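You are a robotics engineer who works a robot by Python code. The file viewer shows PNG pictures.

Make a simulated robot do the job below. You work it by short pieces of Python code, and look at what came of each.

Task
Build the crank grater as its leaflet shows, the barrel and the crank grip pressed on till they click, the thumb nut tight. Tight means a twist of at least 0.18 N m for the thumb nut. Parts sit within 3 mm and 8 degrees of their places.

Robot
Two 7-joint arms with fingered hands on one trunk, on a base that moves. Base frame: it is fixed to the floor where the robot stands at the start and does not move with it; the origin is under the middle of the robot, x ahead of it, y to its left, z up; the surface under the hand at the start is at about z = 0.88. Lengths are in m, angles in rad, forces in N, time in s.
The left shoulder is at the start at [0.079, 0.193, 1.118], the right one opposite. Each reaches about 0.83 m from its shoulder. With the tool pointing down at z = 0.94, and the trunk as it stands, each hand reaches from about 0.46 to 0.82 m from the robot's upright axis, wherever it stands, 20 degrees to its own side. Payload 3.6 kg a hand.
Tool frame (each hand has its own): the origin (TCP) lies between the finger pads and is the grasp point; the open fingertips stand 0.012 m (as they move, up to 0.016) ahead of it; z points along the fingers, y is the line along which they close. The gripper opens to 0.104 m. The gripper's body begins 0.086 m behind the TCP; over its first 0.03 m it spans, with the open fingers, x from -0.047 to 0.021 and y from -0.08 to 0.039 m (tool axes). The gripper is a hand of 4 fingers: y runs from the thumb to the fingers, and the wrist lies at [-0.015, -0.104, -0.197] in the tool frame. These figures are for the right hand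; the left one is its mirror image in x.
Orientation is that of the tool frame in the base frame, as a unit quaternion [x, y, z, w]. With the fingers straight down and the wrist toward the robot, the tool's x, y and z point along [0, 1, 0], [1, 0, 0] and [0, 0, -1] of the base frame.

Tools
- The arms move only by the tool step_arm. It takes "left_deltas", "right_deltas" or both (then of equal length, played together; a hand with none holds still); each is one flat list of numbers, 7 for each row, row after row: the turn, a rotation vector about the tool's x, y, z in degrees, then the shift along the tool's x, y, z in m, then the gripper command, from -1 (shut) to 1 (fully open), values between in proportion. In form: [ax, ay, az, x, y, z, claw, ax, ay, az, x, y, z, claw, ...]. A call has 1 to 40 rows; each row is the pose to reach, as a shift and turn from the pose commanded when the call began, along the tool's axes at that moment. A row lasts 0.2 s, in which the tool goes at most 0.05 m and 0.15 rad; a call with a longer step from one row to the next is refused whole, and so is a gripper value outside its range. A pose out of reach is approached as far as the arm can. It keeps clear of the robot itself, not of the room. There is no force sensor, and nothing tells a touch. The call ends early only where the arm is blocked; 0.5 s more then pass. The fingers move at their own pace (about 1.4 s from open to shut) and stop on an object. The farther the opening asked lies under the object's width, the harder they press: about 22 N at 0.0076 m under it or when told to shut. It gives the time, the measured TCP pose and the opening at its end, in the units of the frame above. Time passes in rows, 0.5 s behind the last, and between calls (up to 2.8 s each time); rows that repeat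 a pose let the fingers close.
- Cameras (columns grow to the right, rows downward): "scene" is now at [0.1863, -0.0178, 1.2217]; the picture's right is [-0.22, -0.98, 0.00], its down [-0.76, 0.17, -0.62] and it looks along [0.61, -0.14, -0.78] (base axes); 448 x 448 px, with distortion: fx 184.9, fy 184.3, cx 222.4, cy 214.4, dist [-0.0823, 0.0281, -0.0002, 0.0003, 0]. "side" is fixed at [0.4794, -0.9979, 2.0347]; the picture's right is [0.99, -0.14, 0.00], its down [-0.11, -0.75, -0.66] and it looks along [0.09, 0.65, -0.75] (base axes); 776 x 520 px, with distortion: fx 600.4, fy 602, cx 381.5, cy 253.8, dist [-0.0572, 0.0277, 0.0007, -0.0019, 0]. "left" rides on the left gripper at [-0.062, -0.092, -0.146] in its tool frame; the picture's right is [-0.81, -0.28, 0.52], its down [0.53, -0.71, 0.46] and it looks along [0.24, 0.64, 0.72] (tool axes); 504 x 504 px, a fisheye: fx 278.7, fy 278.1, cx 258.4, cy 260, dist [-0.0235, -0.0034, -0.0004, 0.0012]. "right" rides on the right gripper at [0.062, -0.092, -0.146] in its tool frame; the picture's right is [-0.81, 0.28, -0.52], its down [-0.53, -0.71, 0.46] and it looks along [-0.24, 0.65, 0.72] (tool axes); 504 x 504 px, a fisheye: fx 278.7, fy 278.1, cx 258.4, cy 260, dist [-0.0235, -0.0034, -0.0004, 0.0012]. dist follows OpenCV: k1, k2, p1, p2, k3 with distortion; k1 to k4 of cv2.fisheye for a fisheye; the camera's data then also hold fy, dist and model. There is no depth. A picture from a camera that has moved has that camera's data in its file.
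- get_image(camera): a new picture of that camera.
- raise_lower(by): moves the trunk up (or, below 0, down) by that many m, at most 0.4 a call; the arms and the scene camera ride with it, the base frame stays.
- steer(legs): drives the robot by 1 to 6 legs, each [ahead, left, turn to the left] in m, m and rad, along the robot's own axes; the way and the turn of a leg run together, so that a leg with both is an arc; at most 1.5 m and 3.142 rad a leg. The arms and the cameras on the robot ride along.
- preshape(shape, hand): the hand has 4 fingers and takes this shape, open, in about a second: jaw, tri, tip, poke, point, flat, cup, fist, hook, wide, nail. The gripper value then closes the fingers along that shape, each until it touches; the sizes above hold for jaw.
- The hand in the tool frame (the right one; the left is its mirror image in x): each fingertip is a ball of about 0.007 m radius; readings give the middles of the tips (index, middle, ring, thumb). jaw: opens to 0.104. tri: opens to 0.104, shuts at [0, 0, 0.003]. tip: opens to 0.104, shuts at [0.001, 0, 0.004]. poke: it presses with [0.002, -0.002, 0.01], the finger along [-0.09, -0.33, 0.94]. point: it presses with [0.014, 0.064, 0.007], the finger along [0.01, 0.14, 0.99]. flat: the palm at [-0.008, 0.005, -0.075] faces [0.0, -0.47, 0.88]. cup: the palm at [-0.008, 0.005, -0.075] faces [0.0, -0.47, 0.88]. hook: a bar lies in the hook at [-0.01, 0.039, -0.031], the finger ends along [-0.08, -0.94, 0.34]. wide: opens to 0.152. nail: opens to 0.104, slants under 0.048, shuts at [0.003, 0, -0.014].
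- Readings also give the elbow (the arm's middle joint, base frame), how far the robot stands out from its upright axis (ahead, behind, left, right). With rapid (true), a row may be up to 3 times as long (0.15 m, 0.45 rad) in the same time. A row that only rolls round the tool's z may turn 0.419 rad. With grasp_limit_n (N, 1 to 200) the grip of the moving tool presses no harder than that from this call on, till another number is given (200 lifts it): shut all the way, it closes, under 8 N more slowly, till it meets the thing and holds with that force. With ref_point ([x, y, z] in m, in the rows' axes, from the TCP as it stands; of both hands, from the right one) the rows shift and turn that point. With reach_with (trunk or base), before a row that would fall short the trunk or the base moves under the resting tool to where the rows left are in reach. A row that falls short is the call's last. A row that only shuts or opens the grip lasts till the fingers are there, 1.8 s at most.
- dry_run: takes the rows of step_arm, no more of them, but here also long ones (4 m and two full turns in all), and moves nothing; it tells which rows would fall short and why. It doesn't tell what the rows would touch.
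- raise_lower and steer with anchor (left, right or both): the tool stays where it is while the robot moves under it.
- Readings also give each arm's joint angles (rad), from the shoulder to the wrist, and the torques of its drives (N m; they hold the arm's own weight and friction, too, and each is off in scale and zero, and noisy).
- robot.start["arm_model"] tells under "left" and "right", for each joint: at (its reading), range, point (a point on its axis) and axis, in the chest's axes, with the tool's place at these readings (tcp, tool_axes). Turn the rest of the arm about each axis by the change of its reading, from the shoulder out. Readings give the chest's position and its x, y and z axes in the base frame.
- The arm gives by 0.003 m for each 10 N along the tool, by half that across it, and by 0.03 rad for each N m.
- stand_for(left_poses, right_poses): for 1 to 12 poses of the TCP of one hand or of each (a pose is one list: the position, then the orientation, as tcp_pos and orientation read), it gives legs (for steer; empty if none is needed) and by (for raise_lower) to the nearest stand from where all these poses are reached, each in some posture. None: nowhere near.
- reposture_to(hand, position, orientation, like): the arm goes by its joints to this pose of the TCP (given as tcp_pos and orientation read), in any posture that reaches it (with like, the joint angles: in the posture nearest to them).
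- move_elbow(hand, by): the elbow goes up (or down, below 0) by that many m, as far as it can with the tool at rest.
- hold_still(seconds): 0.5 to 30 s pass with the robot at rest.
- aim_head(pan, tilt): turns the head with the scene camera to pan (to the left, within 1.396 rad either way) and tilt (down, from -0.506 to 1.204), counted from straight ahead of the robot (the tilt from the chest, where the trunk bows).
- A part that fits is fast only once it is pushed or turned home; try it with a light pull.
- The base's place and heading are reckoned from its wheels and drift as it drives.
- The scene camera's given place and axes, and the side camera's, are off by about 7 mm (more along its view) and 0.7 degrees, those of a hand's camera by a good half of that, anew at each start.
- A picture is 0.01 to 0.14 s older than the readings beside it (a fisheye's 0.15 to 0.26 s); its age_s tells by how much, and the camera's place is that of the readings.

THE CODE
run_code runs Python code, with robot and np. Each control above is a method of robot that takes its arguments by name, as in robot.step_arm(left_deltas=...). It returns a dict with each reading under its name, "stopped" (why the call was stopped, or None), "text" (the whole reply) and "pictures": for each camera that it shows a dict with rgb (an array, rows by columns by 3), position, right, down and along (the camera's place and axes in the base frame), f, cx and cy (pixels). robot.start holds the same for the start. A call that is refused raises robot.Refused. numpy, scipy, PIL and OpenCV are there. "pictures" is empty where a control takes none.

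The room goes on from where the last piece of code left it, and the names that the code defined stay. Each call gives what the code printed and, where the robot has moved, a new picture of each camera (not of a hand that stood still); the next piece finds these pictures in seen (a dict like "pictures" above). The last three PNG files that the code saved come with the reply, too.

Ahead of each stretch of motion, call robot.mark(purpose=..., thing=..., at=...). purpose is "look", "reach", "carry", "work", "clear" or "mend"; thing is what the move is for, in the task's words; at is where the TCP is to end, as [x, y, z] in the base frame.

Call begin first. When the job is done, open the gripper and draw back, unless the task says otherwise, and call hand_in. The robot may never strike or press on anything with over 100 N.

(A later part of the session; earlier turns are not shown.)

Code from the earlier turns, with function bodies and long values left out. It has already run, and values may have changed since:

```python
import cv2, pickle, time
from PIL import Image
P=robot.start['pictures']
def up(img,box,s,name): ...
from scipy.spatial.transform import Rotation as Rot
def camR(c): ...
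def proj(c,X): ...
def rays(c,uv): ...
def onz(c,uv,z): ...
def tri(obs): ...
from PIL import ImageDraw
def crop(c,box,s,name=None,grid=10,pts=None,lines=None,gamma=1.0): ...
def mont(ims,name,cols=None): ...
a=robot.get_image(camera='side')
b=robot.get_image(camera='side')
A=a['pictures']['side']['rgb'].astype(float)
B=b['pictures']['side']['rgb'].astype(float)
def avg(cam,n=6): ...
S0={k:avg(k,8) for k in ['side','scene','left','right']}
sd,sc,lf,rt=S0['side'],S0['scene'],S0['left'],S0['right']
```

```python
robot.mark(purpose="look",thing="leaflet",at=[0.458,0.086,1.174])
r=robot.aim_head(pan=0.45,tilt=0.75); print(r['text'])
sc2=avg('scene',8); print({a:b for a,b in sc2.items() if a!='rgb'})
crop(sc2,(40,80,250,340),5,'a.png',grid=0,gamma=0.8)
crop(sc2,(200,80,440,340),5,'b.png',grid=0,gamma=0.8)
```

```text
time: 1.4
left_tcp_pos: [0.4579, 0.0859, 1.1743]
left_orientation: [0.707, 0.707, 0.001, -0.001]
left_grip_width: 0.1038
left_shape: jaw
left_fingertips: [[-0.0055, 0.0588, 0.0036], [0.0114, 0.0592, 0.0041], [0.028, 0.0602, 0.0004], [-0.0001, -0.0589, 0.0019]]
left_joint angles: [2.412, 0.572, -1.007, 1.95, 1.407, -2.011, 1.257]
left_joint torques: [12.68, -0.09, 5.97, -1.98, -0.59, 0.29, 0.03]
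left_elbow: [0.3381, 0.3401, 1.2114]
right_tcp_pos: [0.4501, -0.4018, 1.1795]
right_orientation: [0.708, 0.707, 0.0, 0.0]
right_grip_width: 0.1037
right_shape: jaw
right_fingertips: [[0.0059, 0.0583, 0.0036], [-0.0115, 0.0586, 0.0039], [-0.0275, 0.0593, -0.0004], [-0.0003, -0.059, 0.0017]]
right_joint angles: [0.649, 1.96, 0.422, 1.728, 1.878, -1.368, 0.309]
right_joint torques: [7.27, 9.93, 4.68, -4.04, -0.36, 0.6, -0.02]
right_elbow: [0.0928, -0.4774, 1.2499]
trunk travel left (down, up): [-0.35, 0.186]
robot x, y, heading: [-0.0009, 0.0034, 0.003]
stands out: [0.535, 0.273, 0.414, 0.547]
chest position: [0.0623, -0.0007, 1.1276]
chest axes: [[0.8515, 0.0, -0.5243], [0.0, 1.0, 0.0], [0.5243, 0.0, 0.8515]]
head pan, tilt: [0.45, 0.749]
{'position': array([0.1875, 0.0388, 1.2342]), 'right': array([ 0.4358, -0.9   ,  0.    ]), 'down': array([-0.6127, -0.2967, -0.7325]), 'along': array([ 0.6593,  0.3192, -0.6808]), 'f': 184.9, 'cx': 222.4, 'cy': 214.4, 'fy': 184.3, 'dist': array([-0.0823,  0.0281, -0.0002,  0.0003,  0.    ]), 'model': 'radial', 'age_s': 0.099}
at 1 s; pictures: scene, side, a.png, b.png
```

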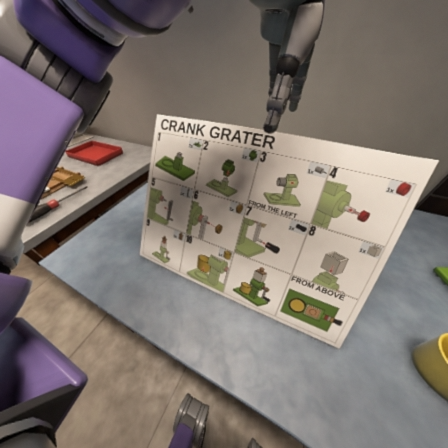

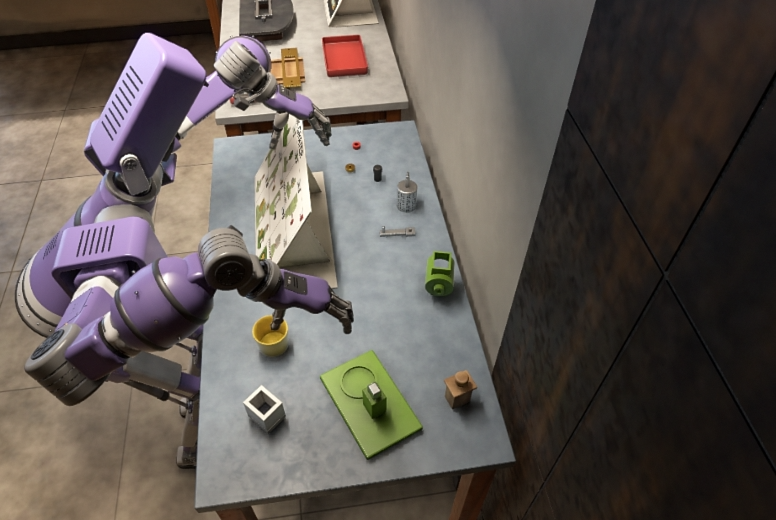

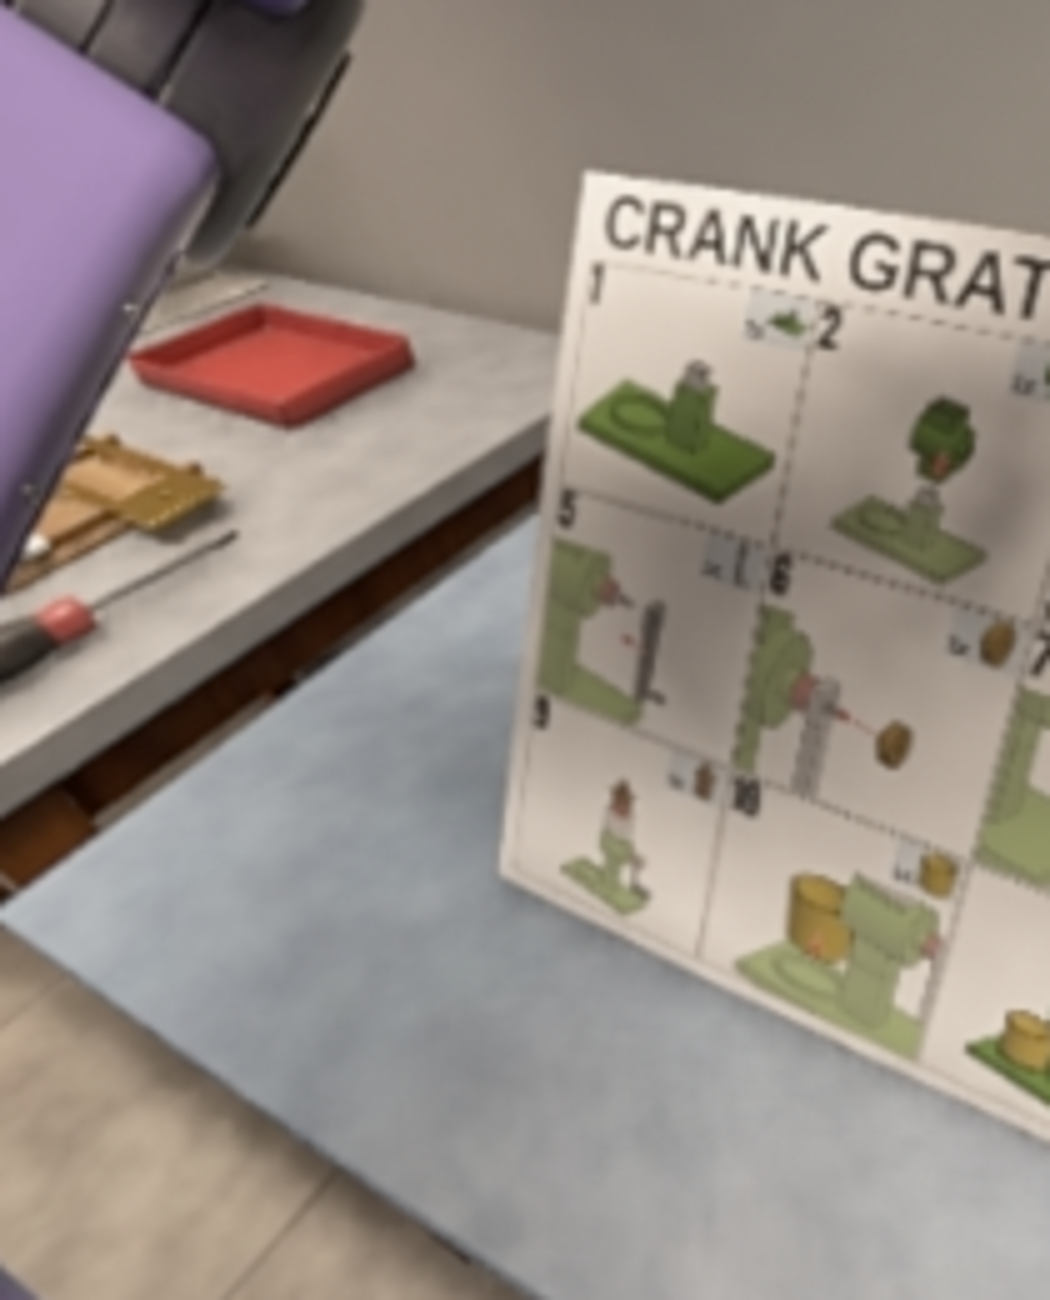

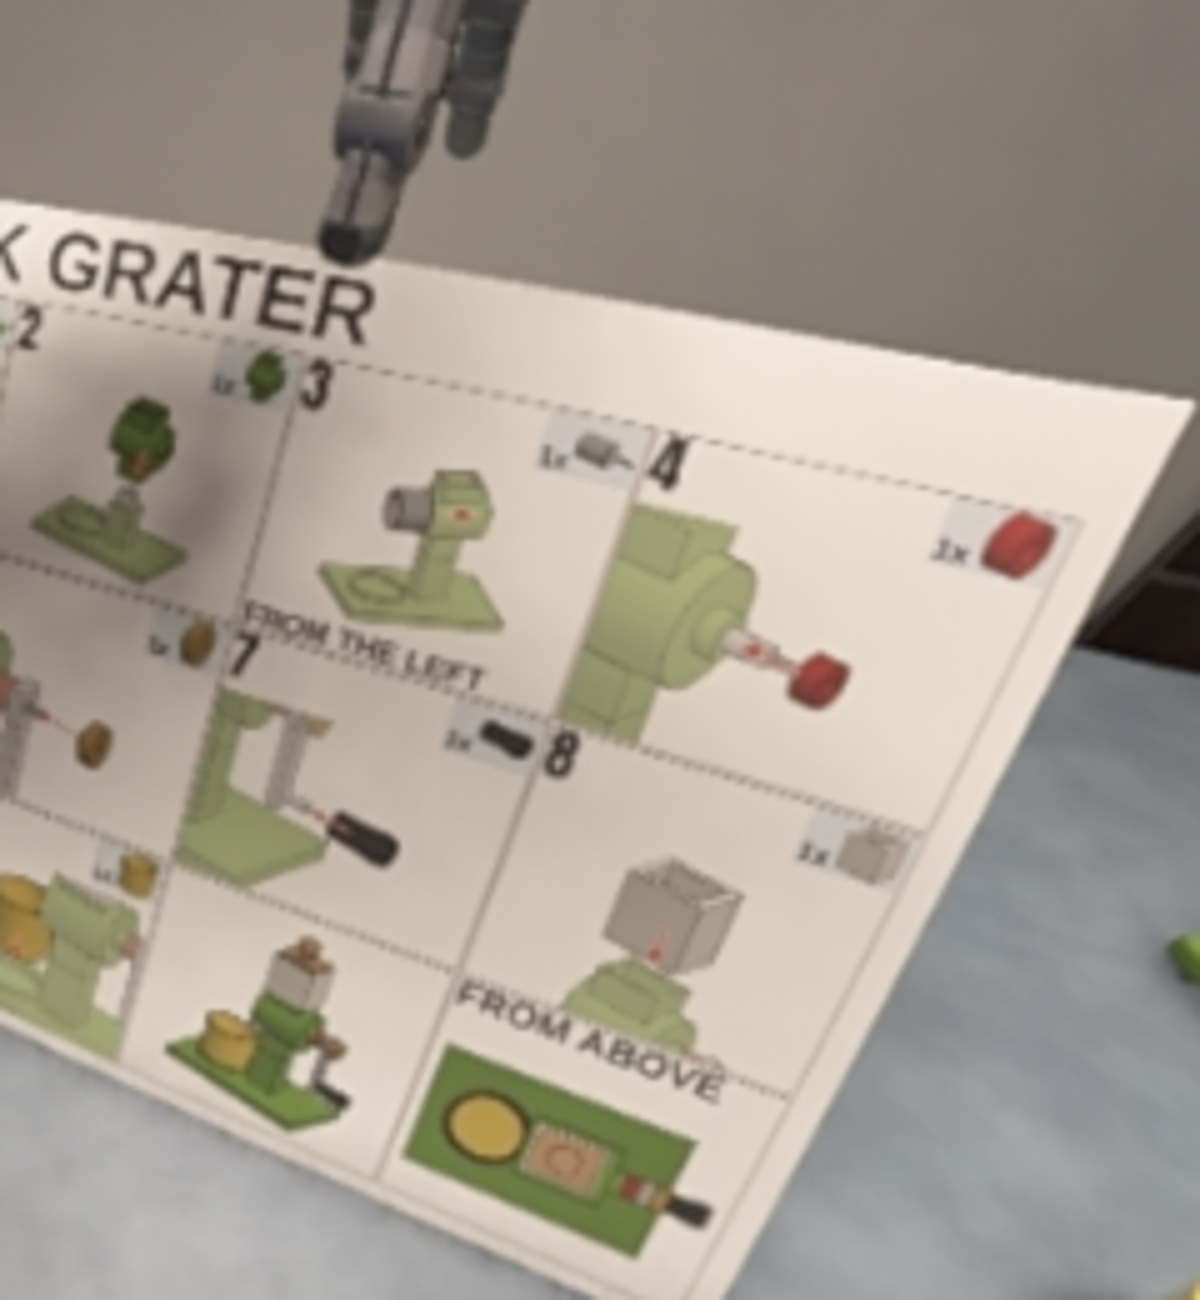

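```python
AM=robot.start['arm_model']
def T_(R,p):
    T=np.eye(4);T[:3,:3]=R;T[:3,3]=p;return T
def rv(v): return Rot.from_rotvec(v).as_matrix()
def unit(v): v=np.asarray(v,float); return v/np.linalg.norm(v)
def rot_ax(a,t):
    x,y,z=a;c=np.cos(t);s=np.sin(t);C=1-c
    return np.array([[c+x*x*C,x*y*C-z*s,x*z*C+y*s],[y*x*C+z*s,c+y*y*C,y*z*C-x*s],[z*x*C-y*s,z*y*C+x*s,c+z*z*C]])
AMx={h:dict(at=np.array(m['at']),rng=np.array(m['range']),pt=np.array(m['point']),ax=np.array([unit(a) for a in m['axis']]),
   T0=T_(Rot.from_matrix(np.array(m['tool_axes']).T).as_matrix(),m['tcp'])) for h,m in AM.items()}
def fk(h,q,chest=np.eye(4)):
    m=AMx[h];R=chest[:3,:3].copy();p=chest[:3,3].copy();pts=[];axs=[]
    for i in range(7):
        pts.append(R@m['pt'][i]+p);axs.append(R@m['ax'][i])
        Ri=rot_ax(m['ax'][i],q[i]-m['at'][i]); p=p+R@(m['pt'][i]-Ri@m['pt'][i]); R=R@Ri
    return T_(R,p)@m['T0'],np.array(pts),np.array(axs)
def chestT(r): return T_(np.array(r['chest axes']).T,r['chest position'])
def toolT(r,h): return T_(Rot.from_quat(r[h+'_orientation']).as_matrix(),r[h+'_tcp_pos'])
for h in ['left','right']:
    T,pts,ax=fk(h,r[h+'_joint angles'],chestT(r)); print(T,'\n',pts)
rows=[]
for i in range(1,6): rows+= [0,0,0,0.04*i,0.04*i,0.03*i,1]
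print(robot.dry_run(right_deltas=rows))
print(robot.stand_for(right_poses=[[0.735,-0.155,0.95,0.707,0.707,0,0],[0.547,-0.4335,1.02,0.707,0.707,0,0]]))
print(robot.stand_for(right_poses=[[0.58,0.33,0.89,0.707,0.707,0,0]]))
# wall: vertical edge between grey wall and dark panel
for c,uvs in [(lf,[(406,75),(418,130)]),(rt,[(215,205),(290,106)]),(sc,[(289,3),(271,125)]),(sd,[(595,2),(492,375)])]:
    v=rays(c,uvs); print(c['position'],[ (np.round((x-c['position'][0])/v[:,0]*v[:,1]+c['position'][1],3)) for x in (0.82,0.86,0.9,0.95)])
```

```text
[[-0.0015  1.      0.0013  0.4593]
 [ 1.      0.0015 -0.      0.0844]
 [-0.      0.0013 -1.      1.1734]
 [ 0.      0.      0.      1.    ]] 
 [[0.0793 0.1239 1.1171]
 [0.0793 0.1919 1.1171]
 [0.1547 0.2425 1.1395]
 [0.3391 0.3401 1.2107]
 [0.361  0.2677 1.271 ]
 [0.3546 0.0992 1.3705]
 [0.3877 0.0993 1.3266]]
[[-0.0006  1.      0.0002  0.4501]
 [ 1.      0.0006 -0.     -0.4024]
 [-0.      0.0002 -1.      1.1798]
 [ 0.      0.      0.      1.    ]] 
 [[ 0.0793 -0.1253  1.1171]
 [ 0.0793 -0.1933  1.1171]
 [ 0.0759 -0.2799  1.1525]
 [ 0.0933 -0.4775  1.2485]
 [ 0.176  -0.4759  1.2985]
 [ 0.3456 -0.4174  1.377 ]
 [ 0.3788 -0.4174  1.333 ]]
{'stopped': None, 'text': 'every row is in reach\nright fingertips at the last pose, as now bent (base frame): [[0.708, -0.196, 1.027], [0.709, -0.213, 1.026], [0.709, -0.23, 1.03], [0.591, -0.202, 1.028]]', 'every row is in reach': '', 'right fingertips at the last pose, as now bent (base frame)': [[0.708, -0.196, 1.027], [0.709, -0.213, 1.026], [0.709, -0.23, 1.03], [0.591, -0.202, 1.028]], 'pictures': {}}
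{'stopped': None, 'text': 'legs: [[0.075, 0.0, 0.0]]\nby: 0.0', 'legs': [[0.075, 0.0, 0.0]], 'by': 0.0, 'pictures': {}}
{'stopped': None, 'text': 'legs: [[0.075, 0.15, 0.0]]\nby: 0.0', 'legs': [[0.075, 0.15, 0.0]], 'by': 0.0, 'pictures': {}}
[0.3666 0.0222 1.3204] [array([-0.324, -0.32 ]), array([-0.355, -0.35 ]), array([-0.385, -0.38 ]), array([-0.423, -0.418])]
[ 0.3578 -0.34    1.3261] [array([-0.343, -0.345]), array([-0.343, -0.345]), array([-0.344, -0.345]), array([-0.344, -0.346])]
[ 0.1863 -0.0178  1.2217] [array([-0.332, -0.349]), array([-0.352, -0.37 ]), array([-0.372, -0.391]), array([-0.396, -0.417])]
[ 0.4794 -0.9979  2.0347] [array([-0.372, -0.367]), array([-0.299, -0.293]), array([-0.226, -0.219]), array([-0.134, -0.127])]
at 1 s; pictures: scene, side
```

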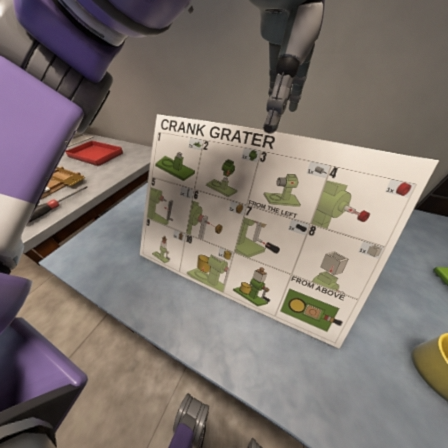

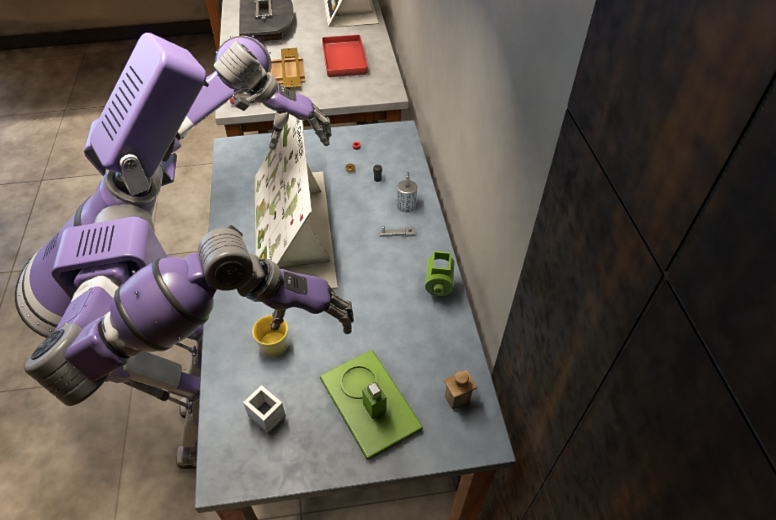

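```python
from scipy.ndimage import map_coordinates, gaussian_filter
from scipy.sparse import lil_matrix
# ---------- parameters ----------
PV={}; PS={}   # value, (prior mean, sigma)
def par(n,v,s,keep=False):
    if keep and n in PV: return
    PV[n]=float(v); PS[n]=(float(v),float(s))
for cn,(sp,sr) in dict(side=(.006,.008),scene=(.005,.008),left=(.003,.0045),right=(.003,.0045)).items():
    for i in range(3): par(f'{cn}.r{i}',0,sr); par(f'{cn}.t{i}',0,sp)
    par(f'{cn}.f',0,.002)
FR={}
STAND=[0]
def addframe(key,c,name,r=None):
    c=dict(c);c['name']=name;c['key']=key;c['stand']=STAND[0] if name!='side' else 0
    if r is not None: c['tool']={h:toolT(r,h) for h in('left','right')}; c['read']={k:v for k,v in r.items() if k not in('pictures','text','arm_model')}
    c['g']=gaussian_filter(np.sqrt(np.clip(c['rgb'],0,255)/255.),(0.5,0.5,0))
    for i in range(3): par(f'{key}.r{i}',0,.0012 if name!='side' else 1e-6); par(f'{key}.t{i}',0,.0004 if name!='side' else 1e-6)
    FR[key]=c; return c
def standT(s,p=None):
    p=p or PV
    if s==0: return np.eye(4)
    R=rot_ax((0,0,1),p[f's{s}.a']); c0=np.array([0.55,-0.1,0]); return T_(R,c0-R@c0+np.array([p[f's{s}.x'],p[f's{s}.y'],p[f's{s}.z']]))
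def rvs(v):
    t=np.sqrt(v[0]*v[0]+v[1]*v[1]+v[2]*v[2])
    return np.eye(3) if t<1e-14 else rot_ax((v[0]/t,v[1]/t,v[2]/t),t)
def g3(p,n): return np.array([p[n+'0'],p[n+'1'],p[n+'2']])
def camT(c,p=None):
    p=p or PV
    if 'Tn' not in c: c['Tn']=T_(Rot.from_matrix(camR(c).T).as_matrix(),c['position'])
    n=c['name'];k=c['key']
    return standT(c['stand'],p)@c['Tn']@T_(rvs(g3(p,k+'.r')),g3(p,k+'.t'))@T_(rvs(g3(p,n+'.r')),g3(p,n+'.t'))
def cc(c,p=None):
    p=p or PV
    if isinstance(c,str): c=FR[c]
    T=camT(c,p); s=1+p[c['name']+'.f']
    return dict(position=T[:3,3],right=T[:3,0],down=T[:3,1],along=T[:3,2],f=c['f']*s,fy=c['fy']*s,cx=c['cx'],cy=c['cy'],dist=c['dist'],model=c['model'],rgb=c['rgb'])
# ---------- shapes (local coordinates) ----------
def Box(x0,x1,y0,y1,z0,z1,solid=True,skip=()): return dict(k='box',lo=np.array([x0,y0,z0]),hi=np.array([x1,y1,z1]),solid=solid,skip=skip)
def Cyl(a,b,r0,r1=None,solid=True,ends=(1,1),sil=True): return dict(k='cyl',a=np.array(a,float),b=np.array(b,float),r0=r0,r1=r0 if r1 is None else r1,solid=solid,ends=ends,sil=sil)
def Circ(c,n,r): return dict(k='circ',a=np.array(c,float),n=np.array(n,float),r=r,solid=False)
def Poly(pts,closed=True): return dict(k='poly',pts=np.array(pts,float),closed=closed,solid=False)
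def Rect(x0,x1,y0,y1,z): return Poly([(x0,y0,z),(x1,y0,z),(x1,y1,z),(x0,y1,z)])
def basis(n):
    n=n/np.linalg.norm(n); u=np.cross(n,[0,0,1.]) if abs(n[2])<.9 else np.cross(n,[0,1.,0]); u/=np.linalg.norm(u); return n,u,np.cross(n,u)
BE=[(i,j) for i in range(8) for j in range(8) if i<j and bin(i^j).count('1')==1]
BC=np.array([[(i>>k)&1 for k in range(3)] for i in range(8)])
def curves(shapes,eye):
    out=[]
    for s in shapes:
        if s['k']=='box':
            V=s['lo']+BC*(s['hi']-s['lo'])
            for i,j in BE:
                if 'z0' in s['skip'] and not(i&4) and not(j&4): continue
                if 'z1' in s['skip'] and (i&4) and (j&4): continue
                if 'all' in s['skip']: continue
                out.append(('l',V[i],V[j]))
        elif s['k']=='cyl':
            n,u,v=basis(s['b']-s['a'])
            if s['ends'][0]: out.append(('c',s['a'],u*s['r0'],v*s['r0']))
            if s['ends'][1]: out.append(('c',s['b'],u*s['r1'],v*s['r1']))
            if s['sil']:
                e=eye-s['a'];L=np.linalg.norm(s['b']-s['a']);eu,ev=e@u,e@v;rr=s['r0']+(s['r1']-s['r0'])*(e@n)/L
                ph=np.arctan2(ev,eu);da=np.arccos(np.clip(rr/max(np.hypot(eu,ev),1e-9),-1,1))
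                for sg in(1,-1):
                    w=u*np.cos(ph+sg*da)+v*np.sin(ph+sg*da); out.append(('l',s['a']+w*s['r0'],s['b']+w*s['r1']))
        elif s['k']=='circ':
            n,u,v=basis(s['n']); out.append(('c',s['a'],u*s['r'],v*s['r']))
        else:
            Q=s['pts']
            for i in range(len(Q)-(0 if s['closed'] else 1)): out.append(('l',Q[i],Q[(i+1)%len(Q)]))
    return out
def cpacked(cv):
    return (np.array([c[0]=='c' for c in cv]),np.array([c[1] for c in cv]),np.array([c[2] if c[0]=='c' else c[2]-c[1] for c in cv]),np.array([c[3] if c[0]=='c' else (0,0,0) for c in cv],float))
def cpts(pk,idx,t):
    ic=pk[0][idx]; return pk[1][idx]+pk[2][idx]*np.where(ic,np.cos(2*np.pi*t),t)[:,None]+pk[3][idx]*np.where(ic,np.sin(2*np.pi*t),0)[:,None]
def blocked(shapes,eye,X,eps=.0004):
    D=X-eye; hit=np.zeros(len(X),bool)
    for s in shapes:
        if not s['solid']: continue
        if s['k']=='box':
            with np.errstate(divide='ignore',invalid='ignore'):
                t0=(s['lo']+eps-eye)/D;t1=(s['hi']-eps-eye)/D
            a=np.minimum(t0,t1).max(1);b=np.maximum(t0,t1).min(1); hit|=(a<b)&(a<1)&(b>0)
            hit|=((X>s['lo']+eps)&(X<s['hi']-eps)).all(1)
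        else:
            n=s['b']-s['a'];L=np.linalg.norm(n);n=n/L;e=eye-s['a'];ez=e@n;dz=D@n;er=e-ez*n;dr=D-dz[:,None]*n
            with np.errstate(divide='ignore',invalid='ignore'):
                t0=(eps-ez)/dz;t1=(L-eps-ez)/dz
            a=np.maximum(np.minimum(t0,t1),0);b=np.minimum(np.maximum(t0,t1),1)
            k=(s['r1']-s['r0'])/L;R0=s['r0']-eps+k*ez;Rd=k*dz
            A=(dr*dr).sum(1)-Rd*Rd;B=dr@er-R0*Rd
            t=np.clip(np.where(A>1e-12,-B/np.maximum(A,1e-12),b),a,np.maximum(a,b))
            hit|=(a<b)&(np.linalg.norm(er+dr*t[:,None],axis=1)<R0+Rd*t)
    return hit
MOD={}   # name -> shapes(p)
# an instance: (model name, pose function(p,frame)->T in the world)
def poseflat(n): 
    return lambda p,c:T_(rot_ax((0,0,1),p[n+'.a']),(p[n+'.x'],p[n+'.y'],p['tz']))
def tf(T,X): return X@T[:3,:3].T+T[:3,3]
def inv(T): return T_(T[:3,:3].T,-T[:3,:3].T@T[:3,3])
def samples(key,inst,others=(),step=1.5,mask=None,p=None):
    p=p or PV;c=FR[key];C=cc(c,p);T=inst[1](p,c);sh=MOD[inst[0]](p);eye=tf(inv(T),C['position']);cv=curves(sh,eye);pk=cpacked(cv)
    I=[];Tt=[]
    for i in range(len(cv)):
        t=np.linspace(0,1,17);uv=proj(C,tf(T,cpts(pk,np.full(17,i),t)));L=np.linalg.norm(np.diff(uv,axis=0),axis=1).sum()
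        n=int(min(L/step,150))
        if n<2: continue
        t=(np.arange(n)+.5)/n
        if not pk[0][i]: t=t[(t*L>1.2)&((1-t)*L>1.2)]
        I+= [i]*len(t);Tt+=list(t)
    I=np.array(I,int);Tt=np.array(Tt);X=cpts(pk,I,Tt);ok=~blocked(sh,eye,X);W=tf(T,X)
    for o in others:
        if o is inst: continue
        To=inv(o[1](p,c)); ok&=~blocked(MOD[o[0]](p),tf(To,C['position']),tf(To,W))
    uv=proj(C,W);tn=proj(C,tf(T,cpts(pk,I,Tt+1e-3)))-uv;tn/=np.linalg.norm(tn,axis=1)[:,None]+1e-12
    H,Wd=c['rgb'].shape[:2]; ok&=(uv[:,0]>4)&(uv[:,0]<Wd-5)&(uv[:,1]>4)&(uv[:,1]<H-5)&((W-C['position'])@C['along']>0.01)
    if c['model']=='fisheye': ok&=np.hypot(uv[:,0]-c['cx'],uv[:,1]-c['cy'])<285
    for m in (mask if mask is not None else c.get('mask',[])):
        pg=np.array(m,np.float32); ok&=np.array([cv2.pointPolygonTest(pg,(float(a),float(b)),False)<0 for a,b in uv])
    return I[ok],Tt[ok],uv[ok],np.stack([-tn[ok,1],tn[ok,0]],1)
def measure(key,inst,others=(),rng=2.5,thr=.012,step=1.5):
    I,Tt,uv,nr=samples(key,inst,others,step)
    if len(I)==0: return None
    g=FR[key]['g'];s=np.arange(-rng-.75,rng+.76,.25);tg=np.stack([nr[:,1],-nr[:,0]],1);pr=0
    for o in(-.8,0,.8):
        Q=uv[:,None,:]+nr[:,None,:]*s[None,:,None]+tg[:,None,:]*o
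        pr=pr+np.stack([map_coordinates(g[:,:,k],[Q[...,1],Q[...,0]],order=1,mode='nearest') for k in range(3)],-1)/3
    G=np.linalg.norm(pr[:,4:]-pr[:,:-4],axis=2)/np.sqrt(3);ss=s[2:-2]
    pkm=(G[:,1:-1]>=G[:,2:])&(G[:,1:-1]>=G[:,:-2]);sc_=G[:,1:-1]*pkm*np.exp(-.5*(ss[1:-1]/(rng*.8))**2)
    j=sc_.argmax(1)+1;ar=np.arange(len(j));a,b,d=G[ar,j-1],G[ar,j],G[ar,j+1]
    off=ss[j]+.25*np.clip(.5*(a-d)/np.minimum(a-2*b+d,-1e-9),-1,1);ok=(b>thr)&(sc_.max(1)>0)
    return dict(key=key,inst=inst,I=I[ok],t=Tt[ok],uv=(uv+nr*off[:,None])[ok],n=nr[ok],w=np.clip(b[ok]/.05,.3,1))
def eres(m,p):
    c=FR[m['key']];C=cc(c,p);T=m['inst'][1](p,c);pk=cpacked(curves(MOD[m['inst'][0]](p),tf(inv(T),C['position'])))
    return ((proj(C,tf(T,cpts(pk,m['I'],m['t'])))-m['uv'])*m['n']).sum(1)
class Track(dict):
    def __init__(s,d): super().__init__(d); s.used=set()
    def __getitem__(s,k): s.used.add(k); return super().__getitem__(k)
def solve(blocks,free,iters=6,verbose=False):
    # blocks: (fun(p)->res in sigmas, robust scale or None)
    free=[n for n in PV if n in set(free)];ix={n:i for i,n in enumerate(free)};use=[]
    for f,_ in blocks:
        t=Track(PV);f(t);use.append([n for n in t.used if n in ix])
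    for it in range(iters):
        H=np.diag([1/PS[n][1]**2 for n in free]);g=np.array([(PV[n]-PS[n][0])/PS[n][1]**2 for n in free]);p=dict(PV)
        for (f,rb),U in zip(blocks,use):
            if not U: continue
            r0=f(p);J=np.zeros((len(r0),len(U)))
            for k,n in enumerate(U):
                p[n]+=1e-6;J[:,k]=(f(p)-r0)/1e-6;p[n]=PV[n]
            w=1/(1+(r0/rb)**2) if rb is not None else np.ones(len(r0));ii=[ix[n] for n in U]
            H[np.ix_(ii,ii)]+=J.T@(J*w[:,None]);g[ii]+=J.T@(w*r0)
        d=-np.linalg.solve(H,g)
        for n,x in zip(free,d): PV[n]+=x
        if np.abs(d).max()<2e-6: break
    return dict(zip(free,np.sqrt(np.diag(np.linalg.inv(H)))))
def eblock(m,sig=1.2): return (lambda p,m=m:eres(m,p)*m['w']/sig,.5/sig)
def pblock(key,fX,uv,sig=.7): return (lambda p:(proj(cc(key,p),fX(p))[0]-np.array(uv))/sig,2.)
def names(*pre): return [n for n in PV if any(n==q or n.startswith(q+'.') for q in pre)]
def show(key,insts,box=None,s=6,name=None,others=None,gamma=1.0,pad=12,grid=10):
    U=np.vstack([samples(key,i,others if others is not None else insts,step=.7)[2] for i in insts])
    if box is None: box=(U[:,0].min()-pad,U[:,1].min()-pad,U[:,0].max()+pad,U[:,1].max()+pad)
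    if s is None or s>30: s=(s or 600)/max(box[2]-box[0],box[3]-box[1])
    im=crop(FR[key],box,s,grid=grid,gamma=gamma);d=ImageDraw.Draw(im)
    for u,v in U:
        X,Y=(u-int(box[0])+.5)*s,(v-int(box[1])+.5)*s; d.rectangle([X-.5,Y-.5,X+.5,Y+.5],fill=(255,0,255))
    if name: im.save(name)
    return im
r0=robot.start
addframe('sd0',sd,'side');addframe('sc0',sc,'scene',r0);addframe('lf0',lf,'left',r0);addframe('rt0',rt,'right',r0);addframe('sc1',sc2,'scene',r0)
par('tz',.88,.01)
for n,v,s in [('x',.547,.02),('y',-.4335,.02),('a',-1.184,.1)]: par('B.'+n,v,s)
for n,v in dict(x0=-.118,x1=.085,w=.0625,h=.011,px=.018,py=.015,ph=.075,gx=.010,gy=.008,gh=.092,rc=-.062,ri=.031).items(): par('base.'+n,v,.006)
def m_base(p):
    q=lambda n:p['base.'+n]
    return [Box(q('x0'),q('x1'),-q('w'),q('w'),0,q('h')),Box(-q('px'),q('px'),-q('py'),q('py'),q('h'),q('ph')),Box(-q('gx'),q('gx'),-q('gy'),q('gy'),q('ph'),q('gh'))]
MOD['base']=m_base; iB=('base',poseflat('B'))
# coarse fit by picked points first
def LP(inst,fl): return lambda p:tf(inst[1](p,None),np.array(fl(p)))
cA=LP(iB,lambda p:(p['base.x0'],p['base.w'],p['base.h']));cB=LP(iB,lambda p:(p['base.x0'],-p['base.w'],p['base.h']));cC=LP(iB,lambda p:(p['base.x1'],-p['base.w'],p['base.h']));cD=LP(iB,lambda p:(p['base.x1'],p['base.w'],p['base.h']));cP=LP(iB,lambda p:(0,0,p['base.gh']))
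PB=[pblock(k,f,uv) for k,f,uv in [('sd0',cA,(371.5,349.8)),('rt0',cA,(139,274.2)),('sc0',cA,(286.5,168.7)),('lf0',cA,(491.8,194.5)),('sd0',cB,(319.7,375.3)),('rt0',cB,(129,348)),('sc0',cB,(323,194)),('sd0',cC,(367,457)),('rt0',cC,(248,362)),('sc0',cC,(363.5,167)),('sd0',cD,(422,426.5)),('rt0',cD,(247,298)),('sd0',cP,(373.7,388.5)),('rt0',cP,(225.5,307.5)),('sc0',cP,(343.7,139.7))]]
def freept(n,obs,sig=.7):
    X=tri([(cc(k),uv) for k,uv in obs])[0]
    for i in range(3): par(f'pt.{n}{i}',X[i],1)
    return [pblock(k,lambda p,n=n:g3(p,'pt.'+n),uv,sig) for k,uv in obs]
PB+=freept('drumtip',[('sd0',(407.6,171.5)),('rt0',(40,84))])+freept('hole',[('sd0',(409.8,230.2)),('rt0',(60.5,141)),('lf0',(312.8,239.3))])+freept('pin',[('sd0',(382.8,226.8)),('rt0',(36,150)),('lf0',(322.3,262.3))])
PB+=freept('knob',[('sd0',(461.3,376.3)),('rt0',(256.8,231)),('lf0',(472.3,96.3)),('sc0',(309.3,113.7))])
PB+=freept('h1',[('sd0',(261,384.5)),('rt0',(119,428)),('sc0',(377.3,214.8))])+freept('h2',[('sd0',(282,402)),('rt0',(161,417)),('sc0',(380,197.5))])+freept('h3',[('sd0',(263.5,420)),('rt0',(173,450)),('sc0',(405.5,207.2))])+freept('h4',[('sd0',(242.5,402)),('rt0',(133,462)),('sc0',(404.3,225.8))])
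PB+=freept('ch1',[('sd0',(433,250.7)),('rt0',(123,133.3)),('lf0',(362,154.5))][:2]+[('lf0',(353.8,142.5))][:0])
PB+=freept('ltr',[('sc0',(242,84)),('lf0',(477.8,181)),('sc1',(438.3,160))],1.)
PB+=freept('tc',[('sc0',(322,126.3)),('lf0',(479,96)),('sd0',(514.5,460))],1.)
sg=solve(PB,names('side','scene','left','right','B','base','pt','tz'),20)
print([np.round(b[0](PV),1) for b in PB])
def pr(*pre,sg=None):
    print(', '.join(f"{n}={PV[n]:.4f}"+(f"±{sg[n]:.4f}" if sg and n in sg else '') for n in names(*pre)))
pr('side','scene','left','right',sg=sg);pr('B','base','tz','pt',sg=sg)
mont([show(k,[iB],s=600) for k in('sd0','sc0','rt0')],'a.png',2)
```

```text
[array([-0.3, -0.3]), array([0.4, 0.4]), array([ 0.2, -0.5]), array([0.1, 0.2]), array([-0.2, -0.3]), array([ 0.4, -0.2]), array([-0.5, -0.1]), array([0. , 0.2]), array([0.5, 0.8]), array([-0.1,  0.2]), array([-0., -0.]), array([-0.6, -0.3]), array([ 0.4, -0.4]), array([-0. ,  0.1]), array([-0.2,  0.2]), array([-0., -0.]), array([0., 0.]), array([0.3, 0.3]), array([-0.6, -0.1]), array([ 0. , -0.2]), array([0. , 0.1]), array([-0.1, -0. ]), array([-0., -0.]), array([-0.4,  0.2]), array([ 0.2, -0.1]), array([-0.4,  0. ]), array([-0., -0.]), array([-0.1,  0.2]), array([-0.1, -0.1]), array([ 0. , -0.2]), array([0.2, 0.3]), array([-0.4, -0. ]), array([ 0.3, -0.2]), array([-0.2, -0.2]), array([ 0.3, -0.1]), array([-0.1,  0.2]), array([0.1, 0.1]), array([-0.1, -0.1]), array([0.2, 0.1]), array([-0. ,  0.1]), array([-0. , -0.1]), array([-0.4,  0.1]), array([-0.2,  0.1]), array([0.3, 0.1]), array([-0.,  0.]), array([0.5, 0.1]), array([ 0.3, -0.2])]
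side.r0=-0.0043±0.0036, side.t0=0.0017±0.0049, side.r1=0.0047±0.0039, side.t1=0.0008±0.0046, side.r2=-0.0001±0.0043, side.t2=0.0010±0.0052, side.f=0.0001±0.0020, scene.r0=-0.0019±0.0049, scene.t0=-0.0006±0.0028, scene.r1=0.0010±0.0045, scene.t1=0.0024±0.0030, scene.r2=-0.0005±0.0043, scene.t2=-0.0067±0.0024, scene.f=-0.0001±0.0020, left.r0=-0.0004±0.0039, left.t0=-0.0005±0.0025, left.r1=-0.0003±0.0037, left.t1=0.0007±0.0022, left.r2=0.0020±0.0032, left.t2=0.0016±0.0024, left.f=0.0002±0.0019, right.r0=0.0003±0.0037, right.t0=0.0001±0.0022, right.r1=-0.0006±0.0036, right.t1=0.0006±0.0023, right.r2=-0.0015±0.0031, right.t2=-0.0007±0.0022, right.f=-0.0005±0.0019
tz=0.8830±0.0048, B.x=0.5533±0.0026, B.y=-0.4358±0.0027, B.a=-1.1929±0.0047, base.x0=-0.1248±0.0012, base.x1=0.0837±0.0013, base.w=0.0636±0.0005, base.h=0.0098±0.0040, base.px=0.0180±0.0060, base.py=0.0150±0.0060, base.ph=0.0750±0.0060, base.gx=0.0100±0.0060, base.gy=0.0080±0.0060, base.gh=0.0942±0.0040, base.rc=-0.0620±0.0060, base.ri=0.0310±0.0060, pt.drumtip0=0.7233±0.0048, pt.drumtip1=0.1525±0.0060, pt.drumtip2=1.0000±0.0057, pt.hole0=0.7149±0.0042, pt.hole1=0.0470±0.0032, pt.hole2=0.8909±0.0053, pt.pin0=0.6440±0.0037, pt.pin1=0.0524±0.0031, pt.pin2=0.9092±0.0052, pt.knob0=0.7285±0.0034, pt.knob1=-0.4339±0.0028, pt.knob2=0.9741±0.0035, pt.h10=0.3301±0.0022, pt.h11=-0.3765±0.0025, pt.h12=0.9419±0.0035, pt.h20=0.3711±0.0023, pt.h21=-0.4213±0.0026, pt.h22=0.9415±0.0035, pt.h30=0.3333±0.0023, pt.h31=-0.4541±0.0028, pt.h32=0.9419±0.0035, pt.h40=0.2933±0.0022, pt.h41=-0.4102±0.0026, pt.h42=0.9420±0.0035, pt.ch10=0.7364±0.0041, pt.ch11=-0.1126±0.0034, pt.ch12=0.9877±0.0046, pt.ltr0=0.4659±0.0030, pt.ltr1=-0.1082±0.0024, pt.ltr2=1.1444±0.0031, pt.tc0=0.8139±0.0042, pt.tc1=-0.5803±0.0038, pt.tc2=0.8788±0.0048
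at 1 s; pictures: a.png
```

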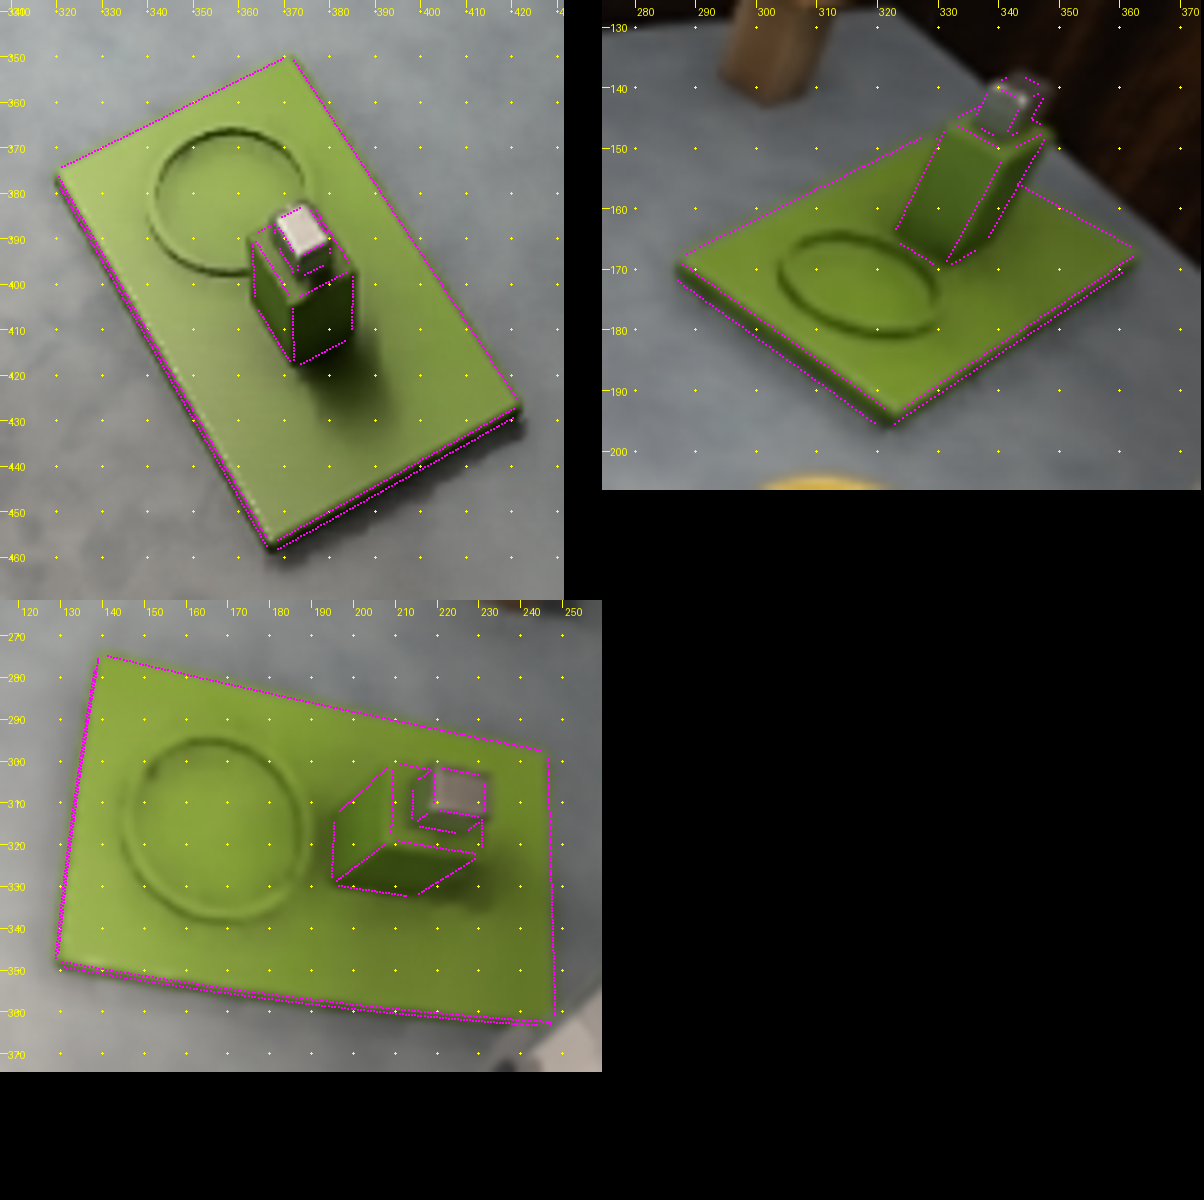

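```python
def dims(n,s=.004,**k):
    for a,v in k.items(): par(f'{n}.{a}',v,s)
def Q_(p,n): return lambda a:p[n+'.'+a]
dims('base',rc=-.060,ri=.032,rh=.003)
def m_base(p):
    q=Q_(p,'base')
    return [Box(q('x0'),q('x1'),-q('w'),q('w'),0,q('h')),Box(-q('px'),q('px'),-q('py'),q('py'),q('h'),q('ph')),Box(-q('gx'),q('gx'),-q('gy'),q('gy'),q('ph'),q('gh'))]
MOD['base']=m_base
# barrel: origin under the middle of its foot, x toward the boss
dims('bar',fx=.019,fy=.016,H=.057,R=.031,x0=-.036,x1=.038,cx0=-.026,cx1=.024,cy=.0195,ct=.103,cw=.003,br=.011,bx=.05,ri=.027,hr=.005)
def m_bar(p):
    q=Q_(p,'bar');H=q('H')
    return [Box(-q('fx'),q('fx'),-q('fy'),q('fy'),0,H-.02),Cyl((q('x0'),0,H),(q('x1'),0,H),q('R')),Box(q('cx0'),q('cx1'),-q('cy'),q('cy'),H,q('ct')),
      Rect(q('cx0')+q('cw'),q('cx1')-q('cw'),-q('cy')+q('cw'),q('cy')-q('cw'),q('ct')),Cyl((q('x1'),0,H),(q('bx'),0,H),q('br')),Circ((q('bx'),0,H),(1,0,0),q('hr')),Circ((q('x0'),0,H),(1,0,0),q('ri')),
      Poly([(q('cx0'),q('cy'),H+np.sqrt(q('R')**2-q('cy')**2)),(q('cx1'),q('cy'),H+np.sqrt(q('R')**2-q('cy')**2))],False),Poly([(q('cx0'),-q('cy'),H+np.sqrt(q('R')**2-q('cy')**2)),(q('cx1'),-q('cy'),H+np.sqrt(q('R')**2-q('cy')**2))],False)]
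MOD['bar']=m_bar
def place(n,x,y,a,s=.02,sa=.2): par(n+'.x',x,s);par(n+'.y',y,s);par(n+'.a',a,sa)
place('R',.748,-.141,-1.85); iR=('bar',poseflat('R'))
dims('hop',x=.0303,y=.025,h=.06,w=.007)
MOD['hop']=lambda p:(lambda q:[Box(-q('x'),q('x'),-q('y'),q('y'),0,q('h')),Rect(-q('x')+q('w'),q('x')-q('w'),-q('y')+q('w'),q('y')-q('w'),q('h'))])(Q_(p,'hop'))
place('H',.332,-.4155,-.83); iH=('hop',poseflat('H'))
dims('bowl',r0=.029,r1=.038,h=.062,w=.0025)
MOD['bowl']=lambda p:(lambda q:[Cyl((0,0,0),(0,0,q('h')),q('r0'),q('r1')),Circ((0,0,q('h')),(0,0,1),q('r1')-q('w'))])(Q_(p,'bowl'))
place('W',.353,-.248,0,sa=1e-6); iW=('bowl',poseflat('W'))
dims('drum',r=.0255,h=.07,sr=.005,sh=.105,tr=.003,th=.12)
MOD['drum']=lambda p:(lambda q:[Cyl((0,0,0),(0,0,q('h')),q('r')),Cyl((0,0,q('h')),(0,0,q('sh')),q('sr')),Cyl((0,0,q('sh')),(0,0,q('th')),q('tr'))])(Q_(p,'drum'))
place('D',.7233,.1525,0,sa=1e-6); iD=('drum',poseflat('D'))
dims('push',x=.021,y=.0155,h=.062,fx=.027,fy=.021,fh=.067,kr=.0125,kh=.091,k0=.077)
MOD['push']=lambda p:(lambda q:[Box(-q('x'),q('x'),-q('y'),q('y'),0,q('h')),Box(-q('fx'),q('fx'),-q('fy'),q('fy'),q('h'),q('fh')),Cyl((0,0,q('k0')),(0,0,q('kh')),q('kr'))])(Q_(p,'push'))
place('U',.7285,-.4339,0.25); iU=('push',poseflat('U'))
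ims=[show(k,[iR],s=400) for k in('sd0','rt0','lf0')]+[show(k,[iU],s=400) for k in('sd0','rt0','lf0')]+[show(k,[iD],s=400) for k in('sd0','rt0','lf0')]
mont(ims,'a.png',3)
mont([show(k,[i],s=400) for i in (iH,iW) for k in('sd0','rt0','sc0')],'b.png',3)
```

```text
at 1 s; pictures: a.png, b.png
```

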